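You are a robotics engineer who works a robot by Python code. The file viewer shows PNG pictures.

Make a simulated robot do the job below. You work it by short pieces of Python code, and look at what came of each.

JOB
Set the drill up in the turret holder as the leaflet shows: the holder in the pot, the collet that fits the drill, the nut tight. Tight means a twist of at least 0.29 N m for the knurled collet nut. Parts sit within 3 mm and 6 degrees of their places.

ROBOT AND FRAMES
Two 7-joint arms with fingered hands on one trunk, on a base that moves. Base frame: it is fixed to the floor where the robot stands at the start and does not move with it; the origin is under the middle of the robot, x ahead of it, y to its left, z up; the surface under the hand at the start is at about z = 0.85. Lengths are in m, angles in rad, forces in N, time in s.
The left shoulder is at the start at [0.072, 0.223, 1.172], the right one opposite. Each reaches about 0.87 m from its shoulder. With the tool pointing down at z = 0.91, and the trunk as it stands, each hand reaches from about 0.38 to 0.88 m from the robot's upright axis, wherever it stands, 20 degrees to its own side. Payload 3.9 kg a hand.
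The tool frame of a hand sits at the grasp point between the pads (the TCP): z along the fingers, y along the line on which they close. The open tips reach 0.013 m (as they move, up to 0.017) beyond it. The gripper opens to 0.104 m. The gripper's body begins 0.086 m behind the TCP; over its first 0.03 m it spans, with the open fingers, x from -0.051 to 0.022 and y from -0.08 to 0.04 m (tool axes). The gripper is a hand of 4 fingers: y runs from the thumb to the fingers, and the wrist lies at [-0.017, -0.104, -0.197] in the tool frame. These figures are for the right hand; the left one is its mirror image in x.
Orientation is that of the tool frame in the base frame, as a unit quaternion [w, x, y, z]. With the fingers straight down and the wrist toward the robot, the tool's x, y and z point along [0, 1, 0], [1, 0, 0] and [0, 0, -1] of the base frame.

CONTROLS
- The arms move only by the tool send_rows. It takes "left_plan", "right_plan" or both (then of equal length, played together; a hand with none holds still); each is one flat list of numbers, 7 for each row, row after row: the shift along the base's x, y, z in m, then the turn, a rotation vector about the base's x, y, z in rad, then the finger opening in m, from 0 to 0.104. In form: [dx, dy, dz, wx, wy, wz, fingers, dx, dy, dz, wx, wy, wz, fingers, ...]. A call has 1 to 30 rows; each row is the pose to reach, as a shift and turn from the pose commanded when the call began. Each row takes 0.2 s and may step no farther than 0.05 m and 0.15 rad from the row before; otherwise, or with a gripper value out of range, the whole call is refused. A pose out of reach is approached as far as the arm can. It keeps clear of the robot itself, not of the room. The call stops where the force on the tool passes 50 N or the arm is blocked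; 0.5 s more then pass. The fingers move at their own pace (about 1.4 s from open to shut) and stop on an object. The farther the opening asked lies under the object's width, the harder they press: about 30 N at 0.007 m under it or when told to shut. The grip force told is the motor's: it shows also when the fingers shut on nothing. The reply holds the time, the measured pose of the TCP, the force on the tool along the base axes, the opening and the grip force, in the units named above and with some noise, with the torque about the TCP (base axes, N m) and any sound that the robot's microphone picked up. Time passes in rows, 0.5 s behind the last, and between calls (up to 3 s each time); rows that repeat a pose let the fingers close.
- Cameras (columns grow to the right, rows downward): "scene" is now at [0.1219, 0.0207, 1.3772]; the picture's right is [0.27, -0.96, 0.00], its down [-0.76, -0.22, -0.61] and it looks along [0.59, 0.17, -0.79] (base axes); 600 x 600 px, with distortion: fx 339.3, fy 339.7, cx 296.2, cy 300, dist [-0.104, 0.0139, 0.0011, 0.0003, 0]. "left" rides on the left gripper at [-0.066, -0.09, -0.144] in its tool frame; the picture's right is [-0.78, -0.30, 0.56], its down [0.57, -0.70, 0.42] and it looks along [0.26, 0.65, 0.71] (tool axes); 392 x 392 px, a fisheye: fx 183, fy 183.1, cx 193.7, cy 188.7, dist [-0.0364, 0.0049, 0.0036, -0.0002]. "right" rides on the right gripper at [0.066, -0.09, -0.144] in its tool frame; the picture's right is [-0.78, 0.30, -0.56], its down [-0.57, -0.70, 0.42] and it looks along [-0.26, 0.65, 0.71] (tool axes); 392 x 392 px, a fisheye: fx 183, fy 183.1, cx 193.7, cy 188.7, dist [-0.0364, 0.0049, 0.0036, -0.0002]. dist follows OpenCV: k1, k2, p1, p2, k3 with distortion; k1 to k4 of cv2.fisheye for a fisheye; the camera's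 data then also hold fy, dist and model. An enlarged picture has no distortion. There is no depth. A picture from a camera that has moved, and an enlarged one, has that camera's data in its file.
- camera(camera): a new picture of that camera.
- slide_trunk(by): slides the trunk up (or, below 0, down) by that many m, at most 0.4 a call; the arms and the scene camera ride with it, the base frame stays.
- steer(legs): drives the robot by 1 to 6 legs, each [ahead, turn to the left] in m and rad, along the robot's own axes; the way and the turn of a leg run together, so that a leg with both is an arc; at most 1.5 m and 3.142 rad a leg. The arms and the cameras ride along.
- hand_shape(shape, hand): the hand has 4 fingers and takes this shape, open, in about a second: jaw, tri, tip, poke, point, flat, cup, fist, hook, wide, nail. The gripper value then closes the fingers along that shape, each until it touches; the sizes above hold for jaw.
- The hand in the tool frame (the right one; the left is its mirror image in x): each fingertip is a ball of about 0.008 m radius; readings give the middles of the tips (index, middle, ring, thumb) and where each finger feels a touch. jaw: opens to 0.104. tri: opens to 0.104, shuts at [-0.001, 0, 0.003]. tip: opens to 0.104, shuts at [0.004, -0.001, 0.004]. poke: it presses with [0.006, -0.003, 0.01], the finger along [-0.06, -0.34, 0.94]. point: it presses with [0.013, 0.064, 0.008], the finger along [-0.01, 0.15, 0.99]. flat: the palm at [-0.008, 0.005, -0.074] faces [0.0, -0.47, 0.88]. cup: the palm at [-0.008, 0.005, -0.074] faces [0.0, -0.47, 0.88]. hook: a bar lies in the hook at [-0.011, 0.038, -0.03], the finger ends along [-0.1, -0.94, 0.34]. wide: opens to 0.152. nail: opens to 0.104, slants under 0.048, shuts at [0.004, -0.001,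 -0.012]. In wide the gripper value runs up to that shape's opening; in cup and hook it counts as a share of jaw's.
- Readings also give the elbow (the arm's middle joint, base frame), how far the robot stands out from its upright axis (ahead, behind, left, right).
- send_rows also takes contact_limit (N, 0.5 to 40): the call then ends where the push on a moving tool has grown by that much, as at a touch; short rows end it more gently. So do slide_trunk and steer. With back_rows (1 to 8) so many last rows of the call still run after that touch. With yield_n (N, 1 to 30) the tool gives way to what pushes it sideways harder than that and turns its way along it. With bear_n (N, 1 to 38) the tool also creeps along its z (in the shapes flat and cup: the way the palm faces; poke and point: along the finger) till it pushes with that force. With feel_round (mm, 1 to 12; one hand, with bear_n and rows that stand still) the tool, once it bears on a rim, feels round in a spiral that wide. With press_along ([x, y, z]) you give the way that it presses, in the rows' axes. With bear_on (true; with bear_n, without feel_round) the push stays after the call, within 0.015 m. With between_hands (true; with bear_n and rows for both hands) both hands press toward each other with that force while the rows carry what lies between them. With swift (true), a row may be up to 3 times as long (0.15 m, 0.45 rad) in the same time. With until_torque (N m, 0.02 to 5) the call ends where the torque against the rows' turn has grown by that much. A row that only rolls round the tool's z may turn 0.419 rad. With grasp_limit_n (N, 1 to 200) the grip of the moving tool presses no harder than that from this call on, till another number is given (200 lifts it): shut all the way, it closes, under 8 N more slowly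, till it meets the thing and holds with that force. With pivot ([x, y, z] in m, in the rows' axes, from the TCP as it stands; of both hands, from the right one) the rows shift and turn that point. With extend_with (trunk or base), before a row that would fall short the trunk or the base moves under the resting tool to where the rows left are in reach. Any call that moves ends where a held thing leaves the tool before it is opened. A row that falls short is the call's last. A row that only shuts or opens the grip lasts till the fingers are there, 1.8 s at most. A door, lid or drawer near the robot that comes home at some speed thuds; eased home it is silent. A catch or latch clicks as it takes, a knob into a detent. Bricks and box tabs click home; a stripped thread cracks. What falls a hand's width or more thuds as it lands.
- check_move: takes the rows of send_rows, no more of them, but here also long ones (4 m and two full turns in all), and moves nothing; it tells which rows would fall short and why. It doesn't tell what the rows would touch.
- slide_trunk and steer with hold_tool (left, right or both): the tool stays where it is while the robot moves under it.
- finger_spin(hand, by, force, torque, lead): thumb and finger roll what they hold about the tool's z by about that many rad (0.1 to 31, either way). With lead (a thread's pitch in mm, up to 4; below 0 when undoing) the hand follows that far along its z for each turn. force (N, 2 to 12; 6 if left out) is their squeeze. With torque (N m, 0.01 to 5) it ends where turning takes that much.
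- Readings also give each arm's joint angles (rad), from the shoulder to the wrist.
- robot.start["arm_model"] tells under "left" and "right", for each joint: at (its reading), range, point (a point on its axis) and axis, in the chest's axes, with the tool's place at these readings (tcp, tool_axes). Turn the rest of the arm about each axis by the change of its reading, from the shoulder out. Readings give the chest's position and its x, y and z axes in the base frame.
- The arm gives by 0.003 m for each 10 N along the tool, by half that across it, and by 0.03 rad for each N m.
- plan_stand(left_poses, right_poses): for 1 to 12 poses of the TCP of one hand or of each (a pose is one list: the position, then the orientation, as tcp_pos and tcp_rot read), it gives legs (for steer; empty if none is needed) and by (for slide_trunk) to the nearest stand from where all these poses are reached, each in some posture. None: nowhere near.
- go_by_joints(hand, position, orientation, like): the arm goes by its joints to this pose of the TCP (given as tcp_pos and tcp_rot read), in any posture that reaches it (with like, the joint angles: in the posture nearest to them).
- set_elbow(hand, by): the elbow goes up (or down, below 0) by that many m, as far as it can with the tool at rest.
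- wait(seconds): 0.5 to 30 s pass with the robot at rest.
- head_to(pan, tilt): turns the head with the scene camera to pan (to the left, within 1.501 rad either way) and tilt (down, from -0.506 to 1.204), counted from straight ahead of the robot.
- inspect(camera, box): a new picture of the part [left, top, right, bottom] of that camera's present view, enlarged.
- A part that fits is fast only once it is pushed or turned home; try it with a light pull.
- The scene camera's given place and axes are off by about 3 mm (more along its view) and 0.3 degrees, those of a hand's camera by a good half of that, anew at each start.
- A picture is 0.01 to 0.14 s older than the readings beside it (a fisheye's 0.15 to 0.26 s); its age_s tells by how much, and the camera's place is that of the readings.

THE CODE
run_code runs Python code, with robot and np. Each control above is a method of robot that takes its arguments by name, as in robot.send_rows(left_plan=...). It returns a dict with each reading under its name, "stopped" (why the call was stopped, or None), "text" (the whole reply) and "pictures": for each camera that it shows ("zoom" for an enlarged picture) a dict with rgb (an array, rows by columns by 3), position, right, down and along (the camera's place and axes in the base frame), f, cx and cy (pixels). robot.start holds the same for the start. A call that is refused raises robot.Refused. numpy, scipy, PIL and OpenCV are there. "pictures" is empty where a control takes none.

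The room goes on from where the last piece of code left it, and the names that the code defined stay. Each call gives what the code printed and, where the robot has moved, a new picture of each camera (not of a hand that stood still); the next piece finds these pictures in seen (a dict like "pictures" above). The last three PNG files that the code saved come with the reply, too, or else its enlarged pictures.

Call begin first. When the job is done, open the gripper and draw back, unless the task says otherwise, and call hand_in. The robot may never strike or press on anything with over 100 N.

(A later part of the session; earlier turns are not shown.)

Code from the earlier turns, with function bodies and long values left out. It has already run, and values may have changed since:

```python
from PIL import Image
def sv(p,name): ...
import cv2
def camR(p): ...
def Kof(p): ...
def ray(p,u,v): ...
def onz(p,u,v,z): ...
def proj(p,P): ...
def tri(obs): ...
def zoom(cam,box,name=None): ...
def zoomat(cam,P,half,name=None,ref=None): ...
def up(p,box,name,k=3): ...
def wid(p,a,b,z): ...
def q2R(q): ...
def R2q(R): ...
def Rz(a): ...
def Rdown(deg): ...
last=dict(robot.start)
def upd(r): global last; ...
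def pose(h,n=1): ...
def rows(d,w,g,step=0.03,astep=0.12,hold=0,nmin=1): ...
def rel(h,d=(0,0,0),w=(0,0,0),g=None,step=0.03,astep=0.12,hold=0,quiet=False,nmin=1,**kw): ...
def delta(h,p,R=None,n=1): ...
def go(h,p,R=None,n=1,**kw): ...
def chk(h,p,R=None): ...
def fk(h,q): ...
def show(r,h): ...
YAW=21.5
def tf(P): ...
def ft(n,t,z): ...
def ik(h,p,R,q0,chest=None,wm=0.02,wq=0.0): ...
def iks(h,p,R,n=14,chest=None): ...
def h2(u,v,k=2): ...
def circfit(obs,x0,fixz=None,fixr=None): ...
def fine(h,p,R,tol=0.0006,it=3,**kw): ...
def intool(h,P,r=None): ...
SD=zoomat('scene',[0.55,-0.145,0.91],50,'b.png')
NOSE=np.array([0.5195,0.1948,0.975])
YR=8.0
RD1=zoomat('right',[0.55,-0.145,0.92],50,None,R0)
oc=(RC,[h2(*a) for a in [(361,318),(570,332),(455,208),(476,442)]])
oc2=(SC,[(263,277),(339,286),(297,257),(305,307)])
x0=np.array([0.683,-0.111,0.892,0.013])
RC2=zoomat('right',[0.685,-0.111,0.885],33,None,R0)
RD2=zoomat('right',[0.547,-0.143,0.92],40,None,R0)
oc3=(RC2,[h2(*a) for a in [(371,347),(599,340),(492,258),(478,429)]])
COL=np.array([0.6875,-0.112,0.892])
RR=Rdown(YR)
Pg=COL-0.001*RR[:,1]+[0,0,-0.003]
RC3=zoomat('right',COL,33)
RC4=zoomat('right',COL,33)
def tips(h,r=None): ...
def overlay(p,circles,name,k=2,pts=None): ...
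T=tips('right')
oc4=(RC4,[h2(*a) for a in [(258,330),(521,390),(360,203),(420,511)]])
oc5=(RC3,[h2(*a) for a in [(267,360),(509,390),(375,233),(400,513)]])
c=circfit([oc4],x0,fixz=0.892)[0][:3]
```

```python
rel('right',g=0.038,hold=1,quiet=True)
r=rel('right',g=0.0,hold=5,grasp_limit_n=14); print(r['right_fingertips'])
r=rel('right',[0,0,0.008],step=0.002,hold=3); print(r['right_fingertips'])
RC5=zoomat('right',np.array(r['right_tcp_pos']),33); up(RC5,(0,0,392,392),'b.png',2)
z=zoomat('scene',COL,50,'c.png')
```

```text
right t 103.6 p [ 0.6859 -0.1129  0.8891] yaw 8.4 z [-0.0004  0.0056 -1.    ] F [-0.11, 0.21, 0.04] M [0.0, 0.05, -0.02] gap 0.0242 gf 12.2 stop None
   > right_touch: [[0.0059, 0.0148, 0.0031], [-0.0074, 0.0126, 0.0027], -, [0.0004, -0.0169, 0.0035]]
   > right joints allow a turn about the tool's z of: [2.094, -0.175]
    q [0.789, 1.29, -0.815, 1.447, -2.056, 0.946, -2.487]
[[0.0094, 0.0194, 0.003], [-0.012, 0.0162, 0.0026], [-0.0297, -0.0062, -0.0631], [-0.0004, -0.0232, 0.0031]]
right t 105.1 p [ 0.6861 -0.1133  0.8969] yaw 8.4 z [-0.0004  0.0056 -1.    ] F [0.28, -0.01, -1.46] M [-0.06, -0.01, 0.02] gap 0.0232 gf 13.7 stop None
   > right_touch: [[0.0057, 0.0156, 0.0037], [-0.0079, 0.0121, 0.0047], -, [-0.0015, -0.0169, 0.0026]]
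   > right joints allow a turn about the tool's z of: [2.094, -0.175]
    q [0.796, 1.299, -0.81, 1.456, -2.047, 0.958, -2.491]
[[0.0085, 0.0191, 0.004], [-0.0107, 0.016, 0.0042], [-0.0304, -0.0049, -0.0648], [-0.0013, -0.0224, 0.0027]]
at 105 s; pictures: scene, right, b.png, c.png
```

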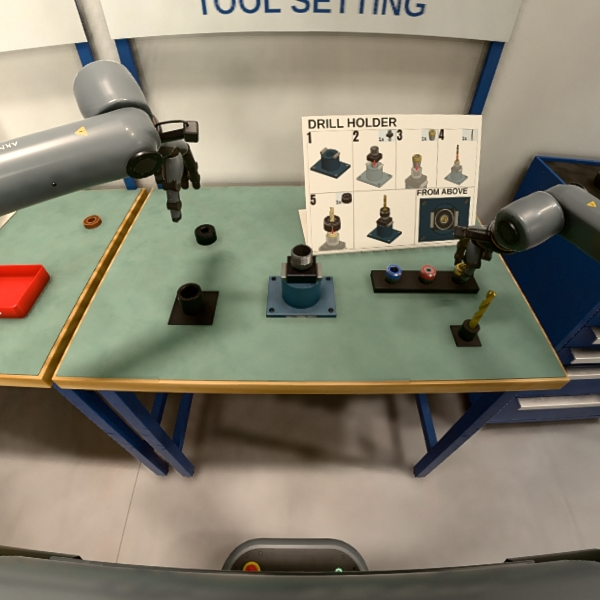

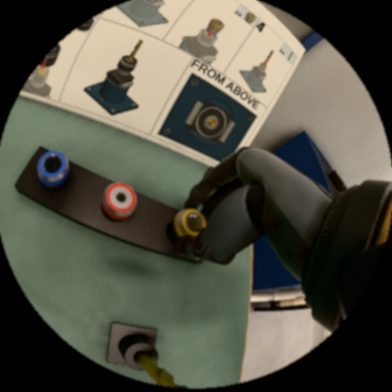

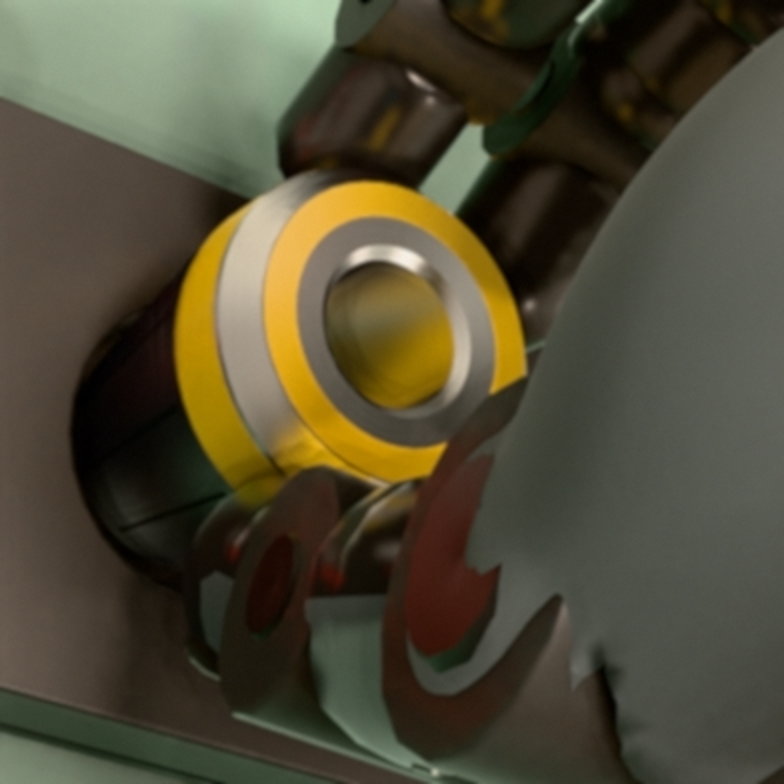

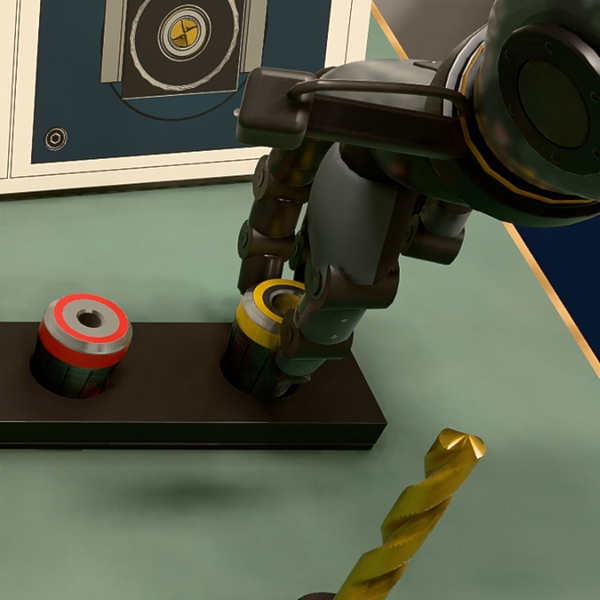

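```python
r=rel('right',[0,0,0.04],step=0.008,quiet=True)
r=rel('right',[0,0,0.12],step=0.02)
Ptar=NOSE+[0,0,0.05]-RR@np.array([0.0015,0,0])
go('right',Ptar+[0,0,0.03],RR,step=0.02)
fine('right',Ptar,RR,step=0.008)
print(last['right_fingertips'])
RC6=zoomat('right',np.array(last['right_tcp_pos'])-[0,0,0.02],40); up(RC6,(0,0,392,392),'b.png',2)
SC6=zoomat('scene',NOSE+[0,0,0.01],50,'c.png')
```

```text
right t 108.2 p [ 0.6857 -0.1128  1.0601] yaw 8.4 z [-0.0004  0.0056 -1.    ] F [0.6, 0.2, -1.2] M [-0.02, -0.02, -0.01] gap 0.0227 gf 14.5 stop None
   > right_touch: [[0.0066, 0.0151, 0.0037], [-0.008, 0.012, 0.0039], -, [-0.0003, -0.0163, 0.003]]
   > right joints allow a turn about the tool's z of: [2.094, -0.175]
    q [1.012, 1.393, -0.712, 1.457, -1.885, 1.241, -2.602]
right t 112.8 p [0.519  0.1933 1.0535] yaw 7.8 z [-0.0043  0.0011 -1.    ] F [-0.1, -0.1, -1.8] M [0.0, 0.01, -0.03] gap 0.0227 gf 14.1 stop None
   > right_touch: [[0.0064, 0.0146, 0.0041], [-0.0081, 0.0122, 0.0036], -, [0.001, -0.0158, 0.003]]
   > right joints allow a turn about the tool's z of: [1.571, -0.873]
    q [1.417, 0.702, -0.932, 1.539, -2.229, 1.679, -1.93]
right t 117.1 p [0.5199 0.1932 1.0245] yaw 8.3 z [ 0.0061 -0.0052 -1.    ] F [0.11, -0.38, -1.74] M [0.03, 0.01, 0.03] gap 0.0225 gf 13.8 stop None
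   > right_touch: [[0.0056, 0.015, 0.0041], [-0.009, 0.0119, 0.0042], -, [-0.0017, -0.0161, 0.0028]]
   > right joints allow a turn about the tool's z of: [0.698, -0.873]
    q [1.381, 0.703, -0.969, 1.564, -2.26, 1.637, -1.908]
[[0.0078, 0.0195, 0.0046], [-0.0112, 0.0175, 0.0039], [-0.0304, -0.0049, -0.0648], [-0.0019, -0.0226, 0.0034]]
at 117 s; pictures: scene, right, b.png, c.png
```

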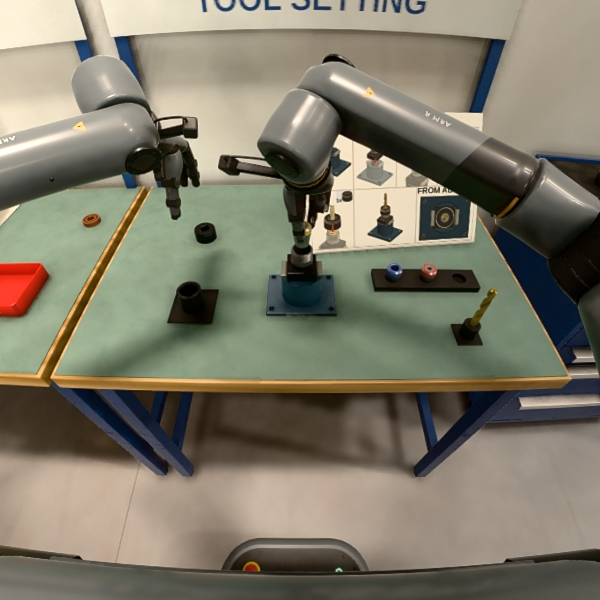

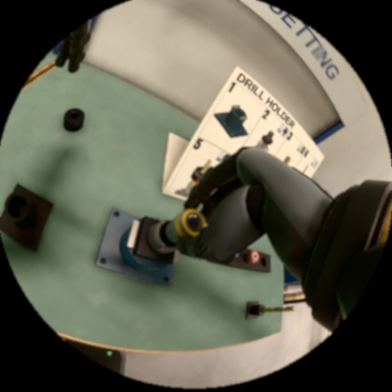

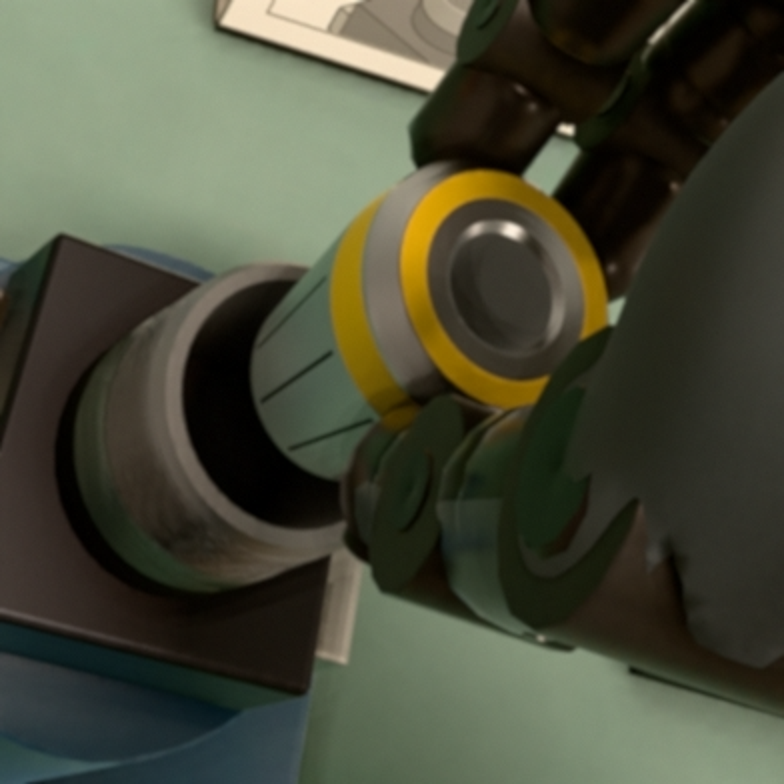

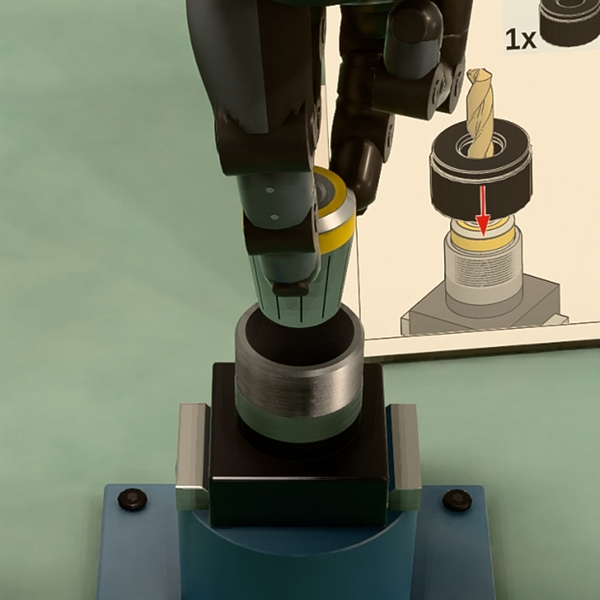

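```python
ct=circfit([(RC6,[h2(*a) for a in [(401,268),(607,308),(482,170),(527,406),(440,373)]])],np.r_[NOSE[:2],1.027,0.0138],fixr=0.0138); print(ct,intool('right',ct[0][:3]))
ct2=circfit([(RC6,[h2(*a) for a in [(401,268),(607,308),(482,170),(527,406),(440,373)]])],np.r_[NOSE[:2],1.027,0.0138],fixz=last['right_tcp_pos'][2]+0.003); print(ct2)
nr=circfit([(RC6,[h2(*a) for a in [(183,385),(205,325),(270,282),(215,478),(300,528)]])],np.r_[NOSE,0.017],fixz=0.975); print(nr)
cb=circfit([(RC6,[h2(*a) for a in [(251,375),(265,425),(300,465),(338,480)]])],np.r_[NOSE,0.012],fixz=0.9885); print(cb)
ns=circfit([(SC6,[(244,338),(354,338),(299,369)])],np.r_[NOSE,0.017],fixz=0.975); print(ns)
cs=circfit([(SC6,[(260,305),(275,322),(299,328),(325,320),(339,304)])],np.r_[NOSE,0.012],fixz=0.9885); print(cs)
```

```text
(array([0.5219, 0.194 , 1.0266, 0.0138]), np.float64(0.0004971614578968084)) [ 0.0005  0.0021 -0.0021]
(array([0.5212, 0.1943, 1.0275, 0.0137]), np.float64(0.0004878133940916414))
(array([0.5226, 0.1928, 0.975 , 0.0165]), np.float64(0.000263438013035449))
(array([0.5216, 0.1933, 0.9885, 0.0128]), np.float64(1.0917454964561729e-05))
(array([0.5183, 0.1943, 0.975 , 0.017 ]), np.float64(1.2414531451060418e-09))
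(array([0.5163, 0.1937, 0.9885, 0.0118]), np.float64(0.0004130467236272174))
at 117 s; pictures: none, as the robot has not moved
```

```python
rel('right',[0.0013,-0.0008,-0.005],hold=1,quiet=True)
r=rel('right',[0,0,-0.027],step=0.003,contact_limit=3)
if not r['stopped']: r=rel('right',[0,0,-0.016],step=0.001,contact_limit=3)
RC7=zoomat('right',np.array(last['right_tcp_pos'])-[0,0,0.01],40); up(RC7,(0,0,392,392),'b.png',2)
SC7=zoomat('scene',NOSE+[0,0,0.01],50,'c.png')
```

```text
right t 120.0 p [0.5198 0.1922 0.9931] yaw 8.3 z [ 0.0061 -0.0052 -1.    ] F [0.4, 0.0, -1.4] M [-0.02, 0.01, -0.01] gap 0.0239 gf 14.1 stop None
   > right_touch: [[0.0059, 0.0151, 0.0037], [-0.0075, 0.0118, 0.0034], -, [-0.0007, -0.0173, 0.0026]]
   > right joints allow a turn about the tool's z of: [0.873, -0.873]
    q [1.34, 0.7, -1.005, 1.574, -2.29, 1.593, -1.878]
right t 122.0 p [0.5205 0.1941 0.9903] yaw 8.3 z [ 0.0061 -0.0052 -1.    ] F [0.9, -0.3, -1.2] M [-0.01, -0.02, 0.02] gap 0.0232 gf 14.3 stop stopped in row 8 (right hand): the force on the tool changed by as much as was asked; the commanded pose now lies on the row's line, as far along as the tool got
   > right_touch: [[0.0059, 0.0137, 0.0042], [-0.0087, 0.0122, 0.0046], -, [0.0, -0.0177, 0.0038]]
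   > right joints allow a turn about the tool's z of: [1.047, -0.873]
   > stopped in row 8 (right hand): the force on the tool changed by as much as was asked; the commanded pose now lies on the row's line, as far along as the tool got
    q [1.337, 0.698, -1.011, 1.573, -2.295, 1.588, -1.874]
at 122 s; pictures: scene, right, b.png, c.png
```

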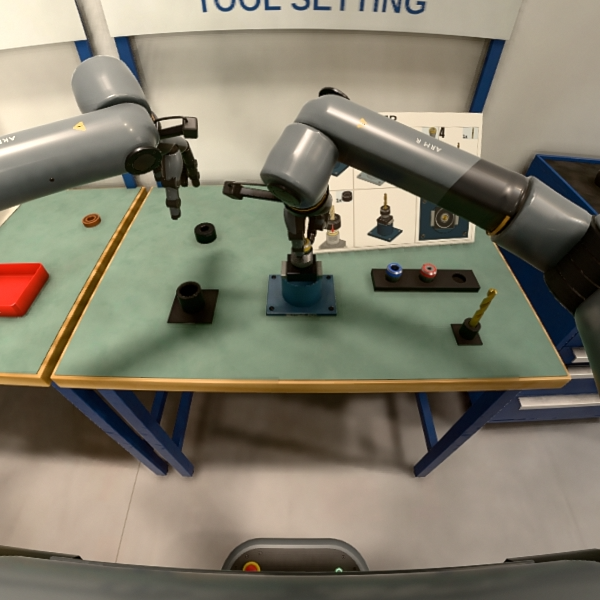

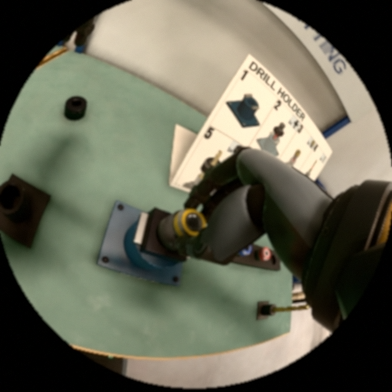

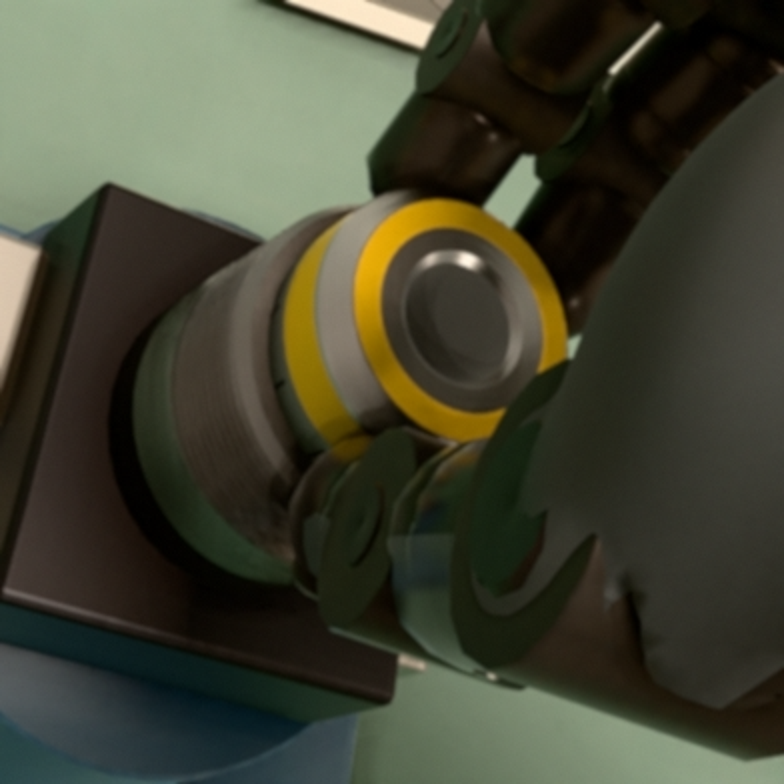

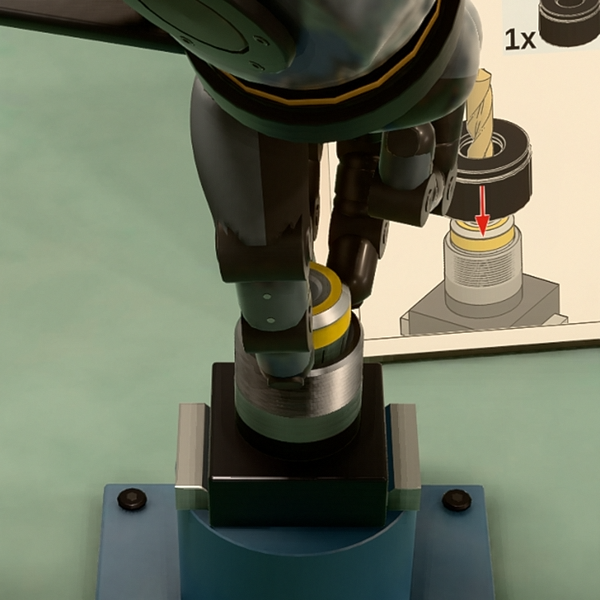

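```python
rel('right',g=0.024,hold=3,grasp_limit_n=3)
rel('right',g=0.034,hold=3)
rel('right',g=0.05,hold=1,quiet=True)
rel('right',[0,0,0.04],step=0.01,hold=2)
RC8=zoomat('right',NOSE+[0,0,0.005],33); up(RC8,(0,0,392,392),'b.png',2)
rel('right',[0,0,0.04],step=0.02,quiet=True)
go('right',[0.547,-0.143,1.07],RR,step=0.03,hold=1)
SC8=zoomat('scene',NOSE+[0,0,0.0],50,'c.png')
```

```text
right t 123.2 p [0.5202 0.1942 0.9891] yaw 8.3 z [ 0.0074 -0.0037 -1.    ] F [0.44, 0.05, 1.67] M [-0.01, -0.04, -0.02] gap 0.0247 gf 2.3 stop None
   > right_touch: [[0.0058, 0.0149, 0.0036], [-0.0094, 0.0132, 0.0081], -, [-0.0008, -0.0165, 0.0033]]
   > right joints allow a turn about the tool's z of: [1.047, -0.873]
    q [1.337, 0.698, -1.012, 1.576, -2.295, 1.588, -1.873]
right t 125.0 p [0.5204 0.1944 0.9887] yaw 8.3 z [ 0.0045 -0.0039 -1.    ] F [-0.1, -0.06, 0.58] M [-0.03, 0.0, 0.02] gap 0.0329 gf 0.1 stop None
   > right joints allow a turn about the tool's z of: [1.047, -0.873]
    q [1.335, 0.698, -1.011, 1.574, -2.293, 1.587, -1.873]
right t 127.3 p [0.5198 0.1931 1.0298] yaw 8.3 z [ 0.0045 -0.0039 -1.    ] F [0.36, -0.15, -0.17] M [0.01, -0.04, -0.02] gap 0.0475 gf 0.1 stop None
   > right joints allow a turn about the tool's z of: [0.698, -0.873]
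    q [1.396, 0.712, -0.977, 1.562, -2.241, 1.635, -1.904]
right t 131.6 p [ 0.5501 -0.1434  1.0707] yaw 7.9 z [-0.0004  0.0056 -1.    ] F [0.3, -0.4, -0.2] M [-0.02, 0.01, 0.01] gap 0.0475 gf 0.1 stop None
   > right joints allow a turn about the tool's z of: [5.585, -0.349]
    q [0.846, 1.934, -0.67, 2.0, -1.604, 1.093, -2.384]
at 132 s; pictures: scene, right, b.png, c.png
```

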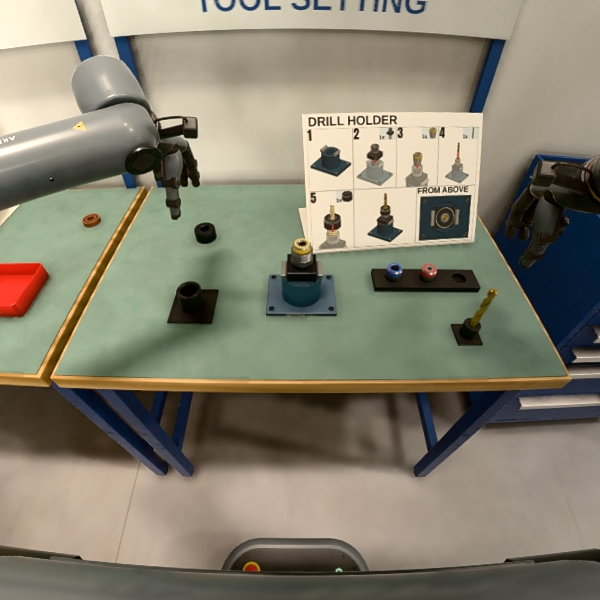

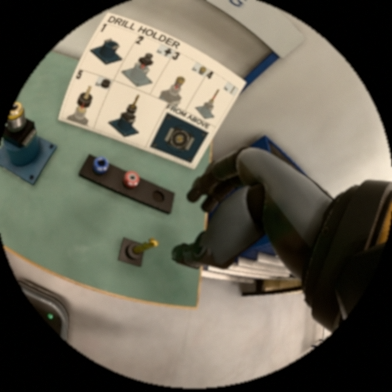

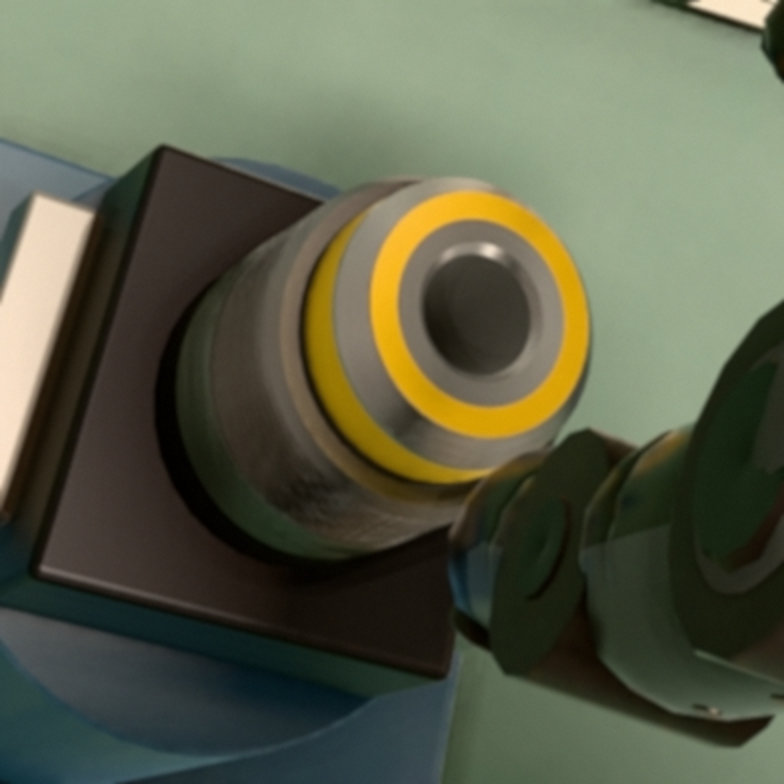

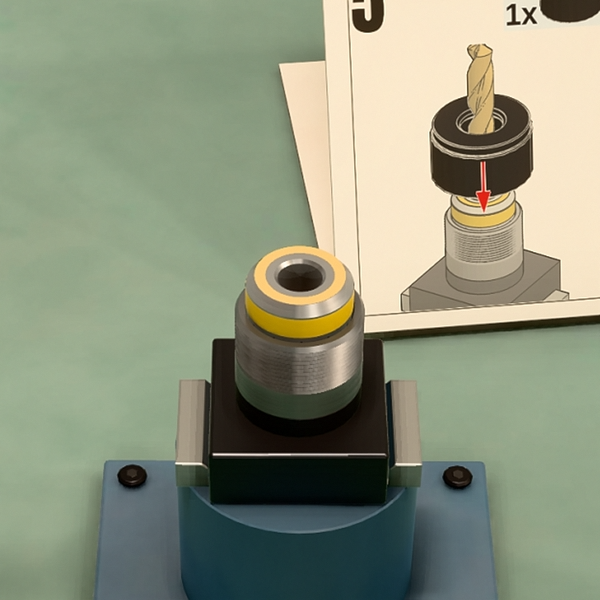

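```python
RD3=zoomat('right',[0.5485,-0.142,0.92],33); up(RD3,(0,0,392,392),'a.png',2)
go('right',[0.548,-0.142,1.005],RR,step=0.02,hold=3)
RD4=zoomat('right',[0.5485,-0.142,0.93],45); up(RD4,(0,0,392,392),'b.png',2)
```

```text
right t 133.6 p [ 0.5458 -0.1416  1.0062] yaw 7.9 z [ 0.0002 -0.0028 -1.    ] F [0.29, -0.01, -0.56] M [0.0, 0.01, 0.01] gap 0.0475 gf 0.0 stop None
   > right joints allow a turn about the tool's z of: [5.585, -0.349]
    q [0.761, 1.89, -0.726, 2.059, -1.759, 0.995, -2.269]
at 134 s; pictures: scene, right, a.png, b.png
```

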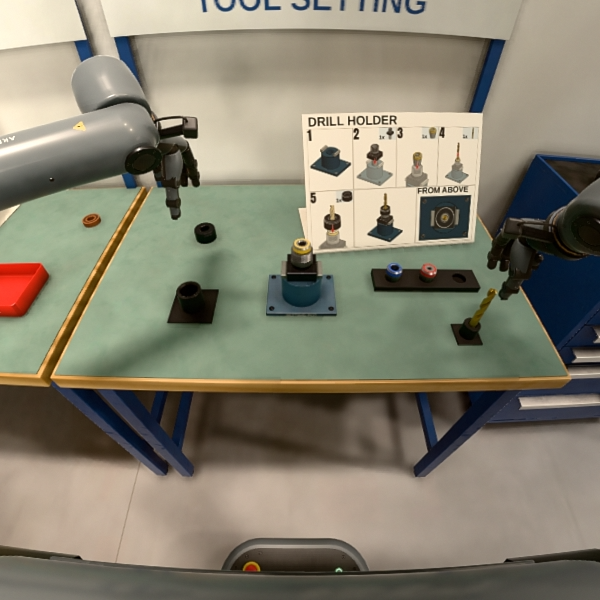

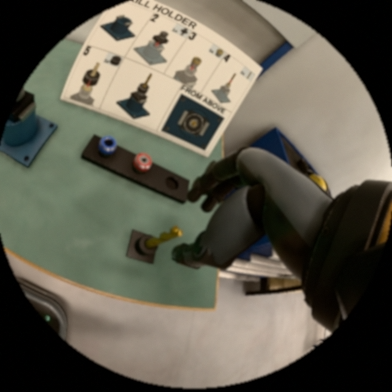

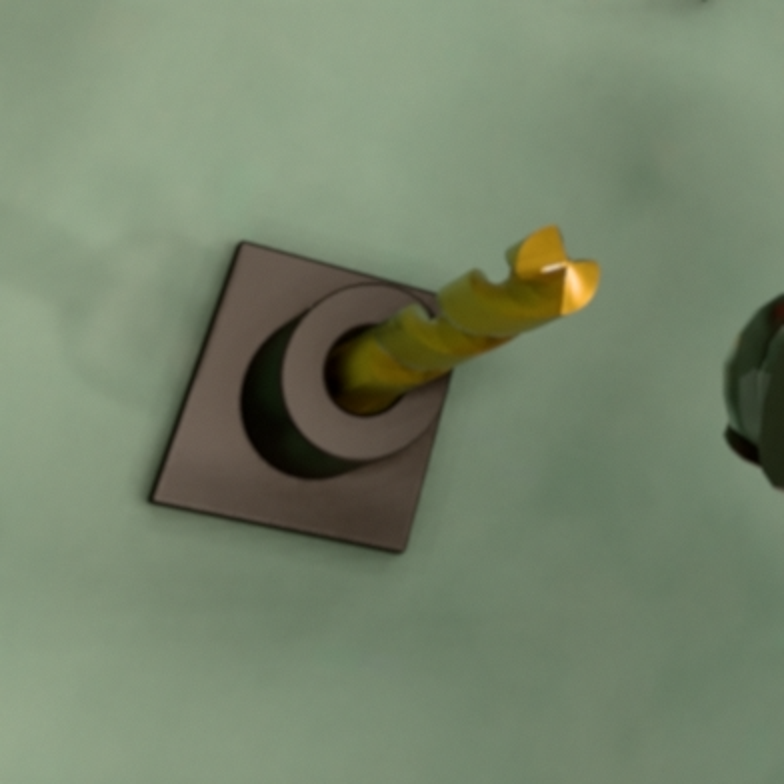

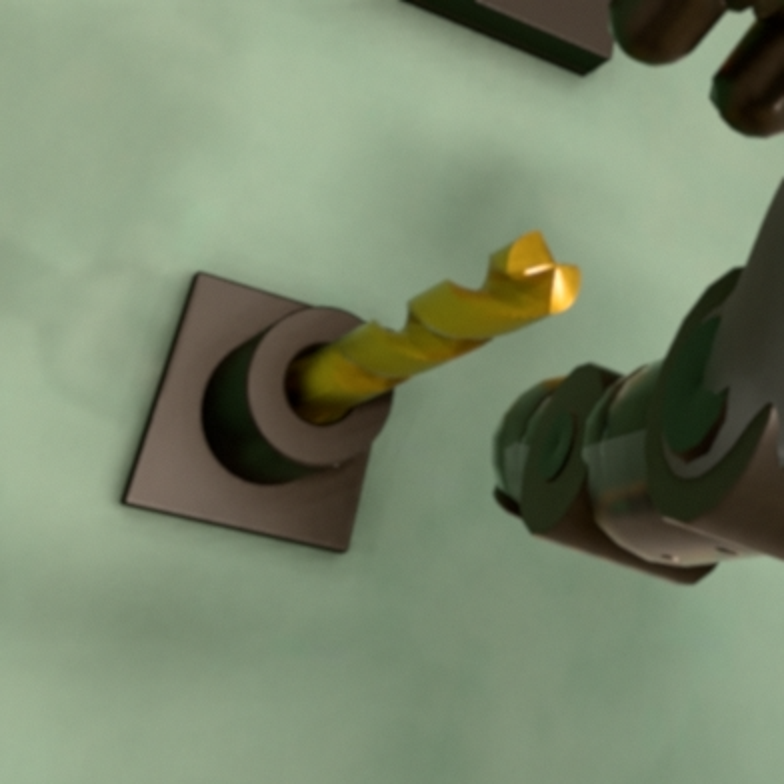

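```python
print('tip',tri([(RD3,*h2(567,263)),(RD4,*h2(555,266)),(RD1,*h2(533,675))]))
print('tip',tri([(RD3,*h2(567,263)),(RD4,*h2(555,266))]))
st3=(RD3,[h2(*a) for a in [(282,375),(375,283),(360,460),(420,435),(305,315)]])
st4=(RD4,[h2(*a) for a in [(248,388),(325,307),(320,466),(391,400),(275,328)]])
st2=(RD2,[h2(*a) for a in [(324,275),(265,224),(268,368),(170,442),(75,473)]])
x0=np.array([0.5485,-0.142,0.88,0.016])
print(circfit([st3,st4,st2],x0)); 
for o in (st3,st4,st2): print(circfit([o],x0,fixz=0.88)[0])
print([ (onz(p,*h2(*a),0.853)+onz(p,*h2(*b),0.853))/2 for p,a,b in [(RD3,(243,242),(404,550)),(RD4,(198,272),(346,549))]])
for z in (0.968,0.972,0.976): print(z,onz(RD4,*h2(555,266),z))
```

```text
tip (array([ 0.5482, -0.141 ,  0.9766]), [np.float64(0.0008434284008724347), np.float64(0.0006793587464176645), np.float64(0.0002070549800951142)])
tip (array([ 0.5527, -0.1433,  0.9679]), [np.float64(3.908765222824186e-05), np.float64(3.908765222824673e-05)])
(array([ 0.5481, -0.1414,  0.8821,  0.0158]), np.float64(0.0016627430268348967))
[ 0.5499 -0.142   0.88    0.0157]
[ 0.5485 -0.1408  0.88    0.0156]
[ 0.5472 -0.1424  0.88    0.0157]
[array([ 0.549 , -0.1416,  0.853 ]), array([ 0.5477, -0.1397,  0.853 ])]
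0.968 [ 0.5526 -0.1432  0.968 ]
0.972 [ 0.5503 -0.1419  0.972 ]
0.976 [ 0.5479 -0.1407  0.976 ]
at 134 s; pictures: none, as the robot has not moved
```

```python
DR=np.array([0.5465,-0.1407,0.952])
Pg=DR-RR@np.array([-0.0015,0.001,0])
rel('right',g=0.036,quiet=True)
go('right',Pg,RR,step=0.01,contact_limit=4,quiet=True)
fine('right',Pg,RR,contact_limit=4,step=0.005)
rel('right',g=0.018,hold=1,quiet=True); print(last['right_fingertips'])
r=rel('right',g=0.0,hold=6,grasp_limit_n=10); print(r['right_fingertips'])
RD5=zoomat('right',DR-[0,0,0.02],45); up(RD5,(0,0,392,392),'b.png',2)
SD5=zoomat('scene',DR-[0,0,0.03],50,'c.png')
```

```text
right t 141.5 p [ 0.5449 -0.1383  0.9529] yaw 7.7 z [ 0.0004 -0.0056 -1.    ] F [0.06, 0.05, 0.4] M [0.01, 0.02, 0.03] gap 0.0354 gf 0.1 stop None
   > right joints allow a turn about the tool's z of: [5.585, -0.349]
    q [0.7, 1.808, -0.77, 2.065, -1.916, 0.951, -2.176]
[[0.0081, 0.0154, 0.0045], [-0.0114, 0.0171, 0.0036], [-0.0301, -0.007, -0.0533], [0.0002, -0.0172, 0.0028]]
right t 145.1 p [ 0.5449 -0.1384  0.9527] yaw 7.7 z [ 0.0004 -0.0056 -1.    ] F [-0.05, 0.14, -0.04] M [-0.02, 0.02, -0.03] gap 0.0043 gf 9.4 stop None
   > right_touch: [[0.0018, 0.0042, 0.004], [-0.0076, 0.006, 0.0028], -, [-0.0022, -0.0055, 0.0031]]
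   > right joints allow a turn about the tool's z of: [5.585, -0.349]
    q [0.698, 1.81, -0.77, 2.065, -1.916, 0.951, -2.176]
[[0.0073, 0.007, 0.0041], [-0.0113, 0.0101, 0.0036], [-0.03, -0.006, -0.0628], [0.0004, -0.0113, 0.002]]
at 145 s; pictures: scene, right, b.png, c.png
```

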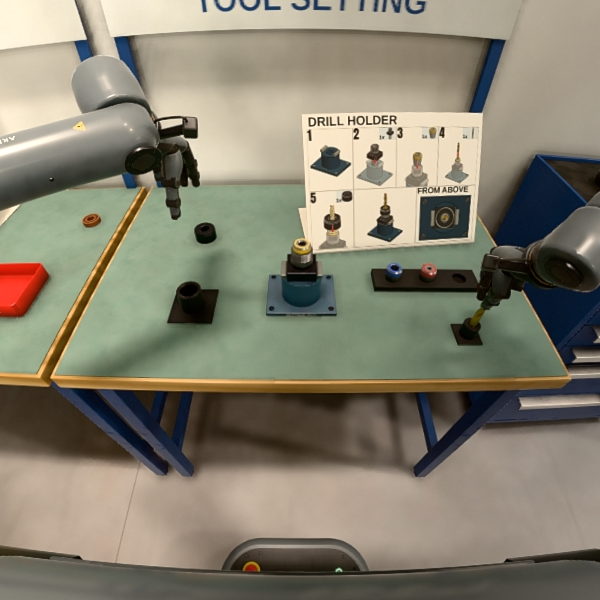

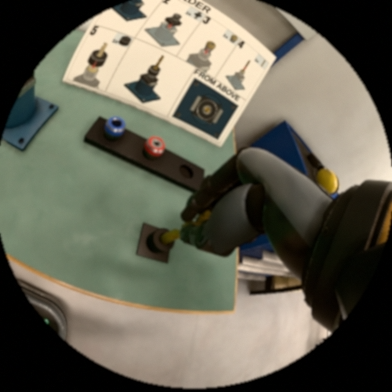

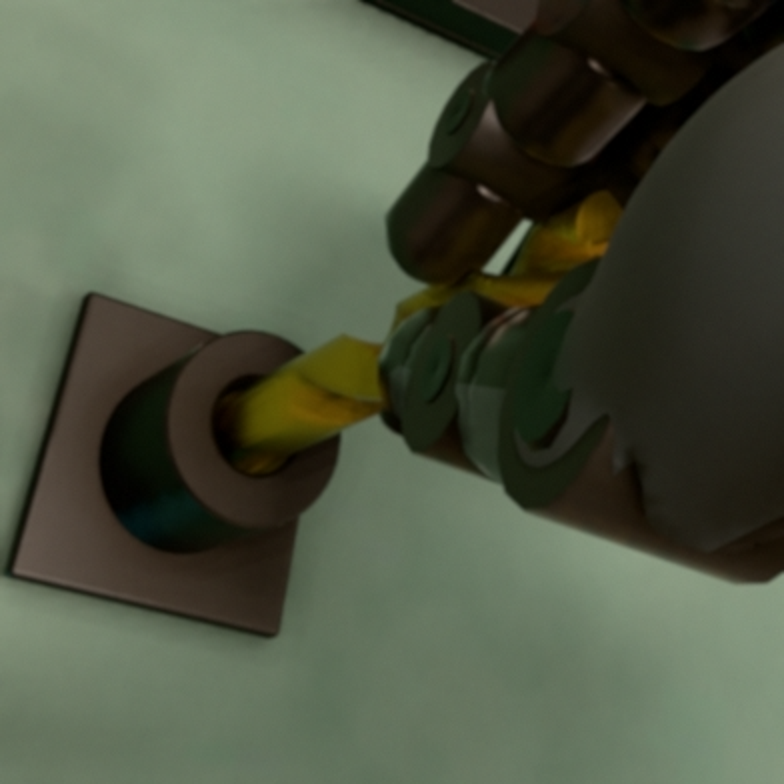

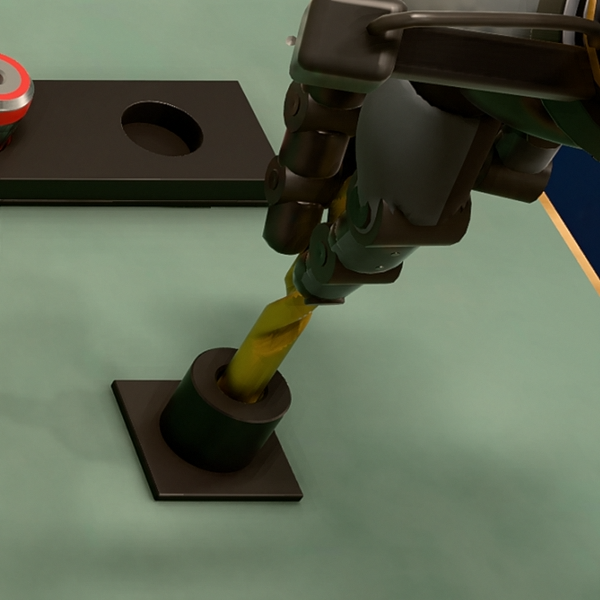

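```python
r=rel('right',[0,0,0.012],step=0.002,hold=3,grasp_limit_n=13); print(r['right_fingertips'])
r=rel('right',[0,0,0.04],step=0.005,hold=3); print(r['right_fingertips'])
P=np.array(r['right_tcp_pos'])
RD6=zoomat('right',P-[0,0,0.04],45); up(RD6,(0,0,392,392),'b.png',2)
SD6=zoomat('scene',P-[0,0,0.06],50,'c.png')
```

```text
right t 147.0 p [ 0.5457 -0.1388  0.9637] yaw 7.7 z [ 0.0102 -0.0036 -0.9999] F [-0.23, 0.13, -0.84] M [0.03, -0.01, 0.02] gap 0.0026 gf 12.9 stop None
   > right_touch: [[0.0019, 0.0048, 0.0044], [-0.0077, 0.0061, 0.0043], -, [-0.0017, -0.0055, 0.0036]]
   > right joints allow a turn about the tool's z of: [5.585, -0.349]
    q [0.707, 1.829, -0.757, 2.072, -1.892, 0.953, -2.183]
[[0.0073, 0.007, 0.0041], [-0.0113, 0.0101, 0.0036], [-0.03, -0.0044, -0.0639], [0.0002, -0.0102, 0.0036]]
right t 149.3 p [ 0.5464 -0.1393  1.0045] yaw 7.7 z [ 0.0102 -0.0036 -0.9999] F [-0.2, -0.36, -0.98] M [-0.02, 0.02, -0.02] gap 0.0026 gf 13.2 stop None
   > right_touch: [[0.0021, 0.0052, 0.0044], [-0.0077, 0.0056, 0.0037], -, [-0.0017, -0.0043, 0.0027]]
   > right joints allow a turn about the tool's z of: [5.585, -0.349]
    q [0.749, 1.876, -0.71, 2.061, -1.78, 1.002, -2.251]
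[[0.0073, 0.007, 0.0041], [-0.0113, 0.0101, 0.0036], [-0.03, -0.0044, -0.0639], [0.0002, -0.0102, 0.0036]]
at 149 s; pictures: scene, right, b.png, c.png
```

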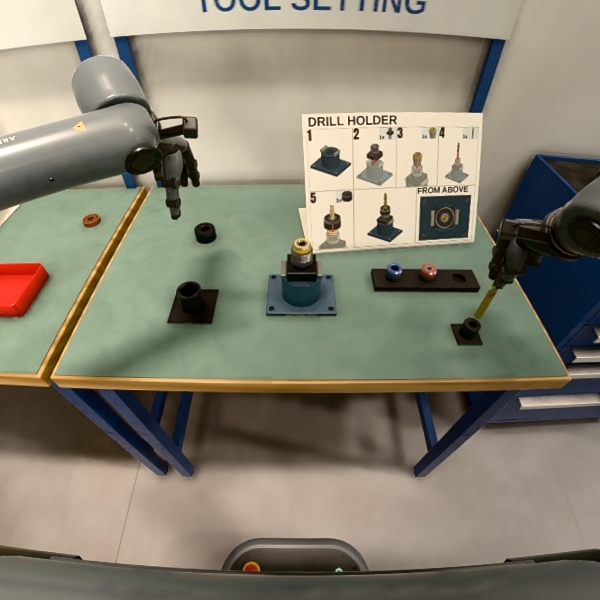

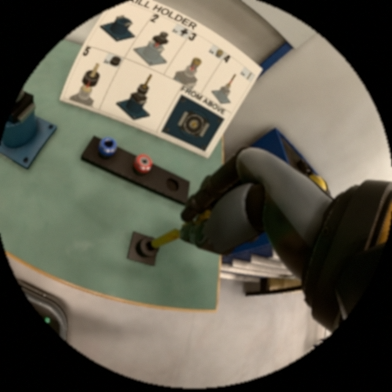

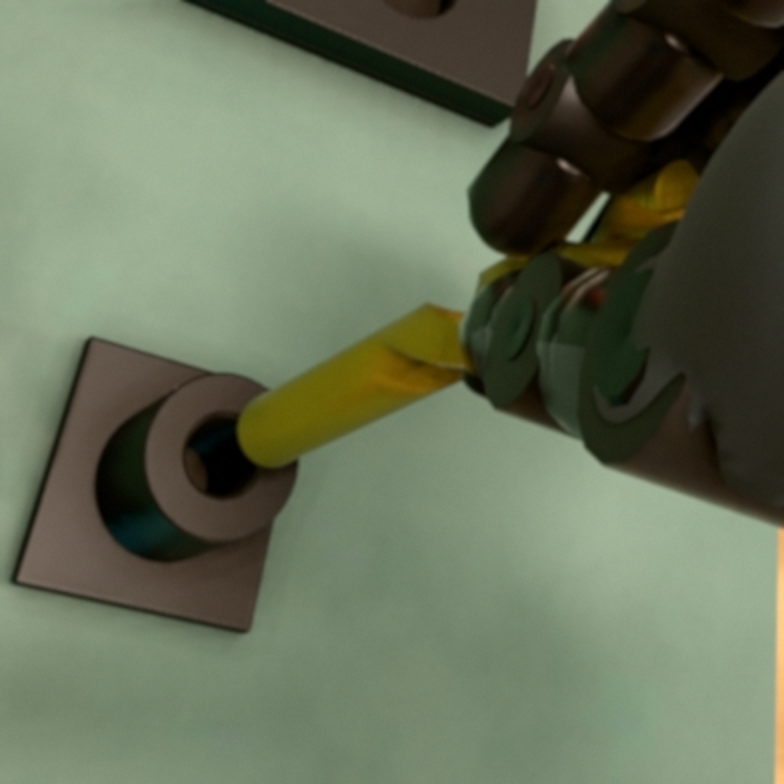

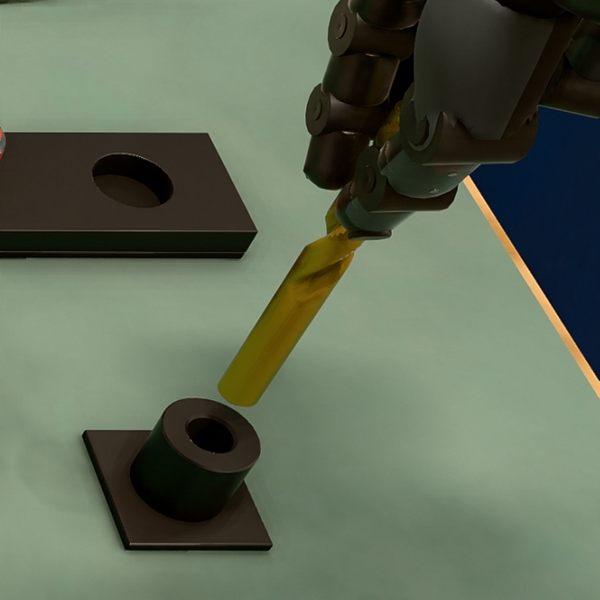

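```python
r=rel('right',[0,0,0.115],step=0.02,quiet=True)
RL=Rdown(YAW-75)
c=chk('left',ft(0.65,0.16,0.98),RL)
go('left',ft(0.64,0.18,1.05),RL,g=0.03,astep=0.1)
go('left',ft(0.65,0.16,0.98),RL,step=0.015,hold=1)
Ptar=np.r_[NOSE[:2],1.105]-RR@np.array([-0.0027,0.0008,0])
go('right',Ptar+[0,0,0.015],RR,step=0.02)
fine('right',Ptar,RR,step=0.008)
print(last['right_fingertips'])
def look3(P,hr=40,hl=33):
    a=zoomat('right',P,hr); up(a,(0,0,392,392),'a.png',2)
    b=zoomat('left',P,hl); up(b,(0,0,392,392),'b.png',2)
    c=zoomat('scene',P,50,'c.png')
    return a,b,c
Ra,La,Sa=look3(NOSE+[0,0,0.045],33,45)
```

```text
every row is in reach
left fingertips at the last pose, as now bent (base frame): [[0.567, 0.341, 0.974], [0.585, 0.355, 0.975], [0.566, 0.412, 1.033], [0.516, 0.43, 0.976]]
left t 155.3 p [0.5295 0.4039 1.0483] yaw -53.5 z [ 0.0044 -0.0006 -1.    ] F [0.3, -0.5, -0.2] M [-0.04, 0.01, -0.04] gap 0.028 gf 0.0 stop None
   > right_touch: [[0.0022, 0.0054, 0.004], [-0.0085, 0.0063, 0.0044], -, [-0.0013, -0.0049, 0.0034]]
   > left joints allow a turn about the tool's z of: [0.349, -3.142]
    q [1.401, 0.923, -1.011, 1.124, 1.986, -1.339, -0.834]
left t 157.4 p [0.5442 0.3865 0.9813] yaw -53.5 z [ 0.  0. -1.] F [0.2, -0.5, -0.3] M [-0.01, 0.01, 0.03] gap 0.028 gf 0.1 stop None
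   > right_touch: [[0.0026, 0.0046, 0.0032], [-0.0083, 0.0061, 0.0043], -, [-0.0017, -0.0046, 0.0026]]
   > left joints allow a turn about the tool's z of: [0.349, -3.142]
    q [1.34, 0.843, -1.066, 1.086, 1.963, -1.234, -0.876]
right t 161.8 p [0.518  0.198  1.1174] yaw 7.9 z [-0.0015  0.0013 -1.    ] F [0.3, 0.0, -0.1] M [-0.01, 0.0, -0.03] gap 0.0038 gf 12.3 stop None
   > right_touch: [[0.0015, 0.0048, 0.0039], [-0.008, 0.0067, 0.0036], -, [-0.0022, -0.0044, 0.0032]]
   > right joints allow a turn about the tool's z of: [1.396, -0.873]
    q [1.546, 0.702, -0.918, 1.463, -2.147, 1.731, -1.976]
right t 166.3 p [0.5173 0.1958 1.1042] yaw 7.7 z [-0.0015  0.0013 -1.    ] F [0.03, 0.15, -0.67] M [0.02, -0.03, 0.0] gap 0.0047 gf 12.4 stop None
   > right_touch: [[0.0015, 0.0055, 0.0044], [-0.0082, 0.0065, 0.0042], -, [-0.0019, -0.0054, 0.0026]]
   > right joints allow a turn about the tool's z of: [1.396, -0.873]
    q [1.51, 0.703, -0.908, 1.492, -2.171, 1.731, -1.967]
[[0.0073, 0.007, 0.0041], [-0.0116, 0.0102, 0.0026], [-0.03, -0.0044, -0.0639], [-0.0001, -0.0102, 0.002]]
at 166 s; pictures: scene, right, left, a.png, b.png, c.png
```

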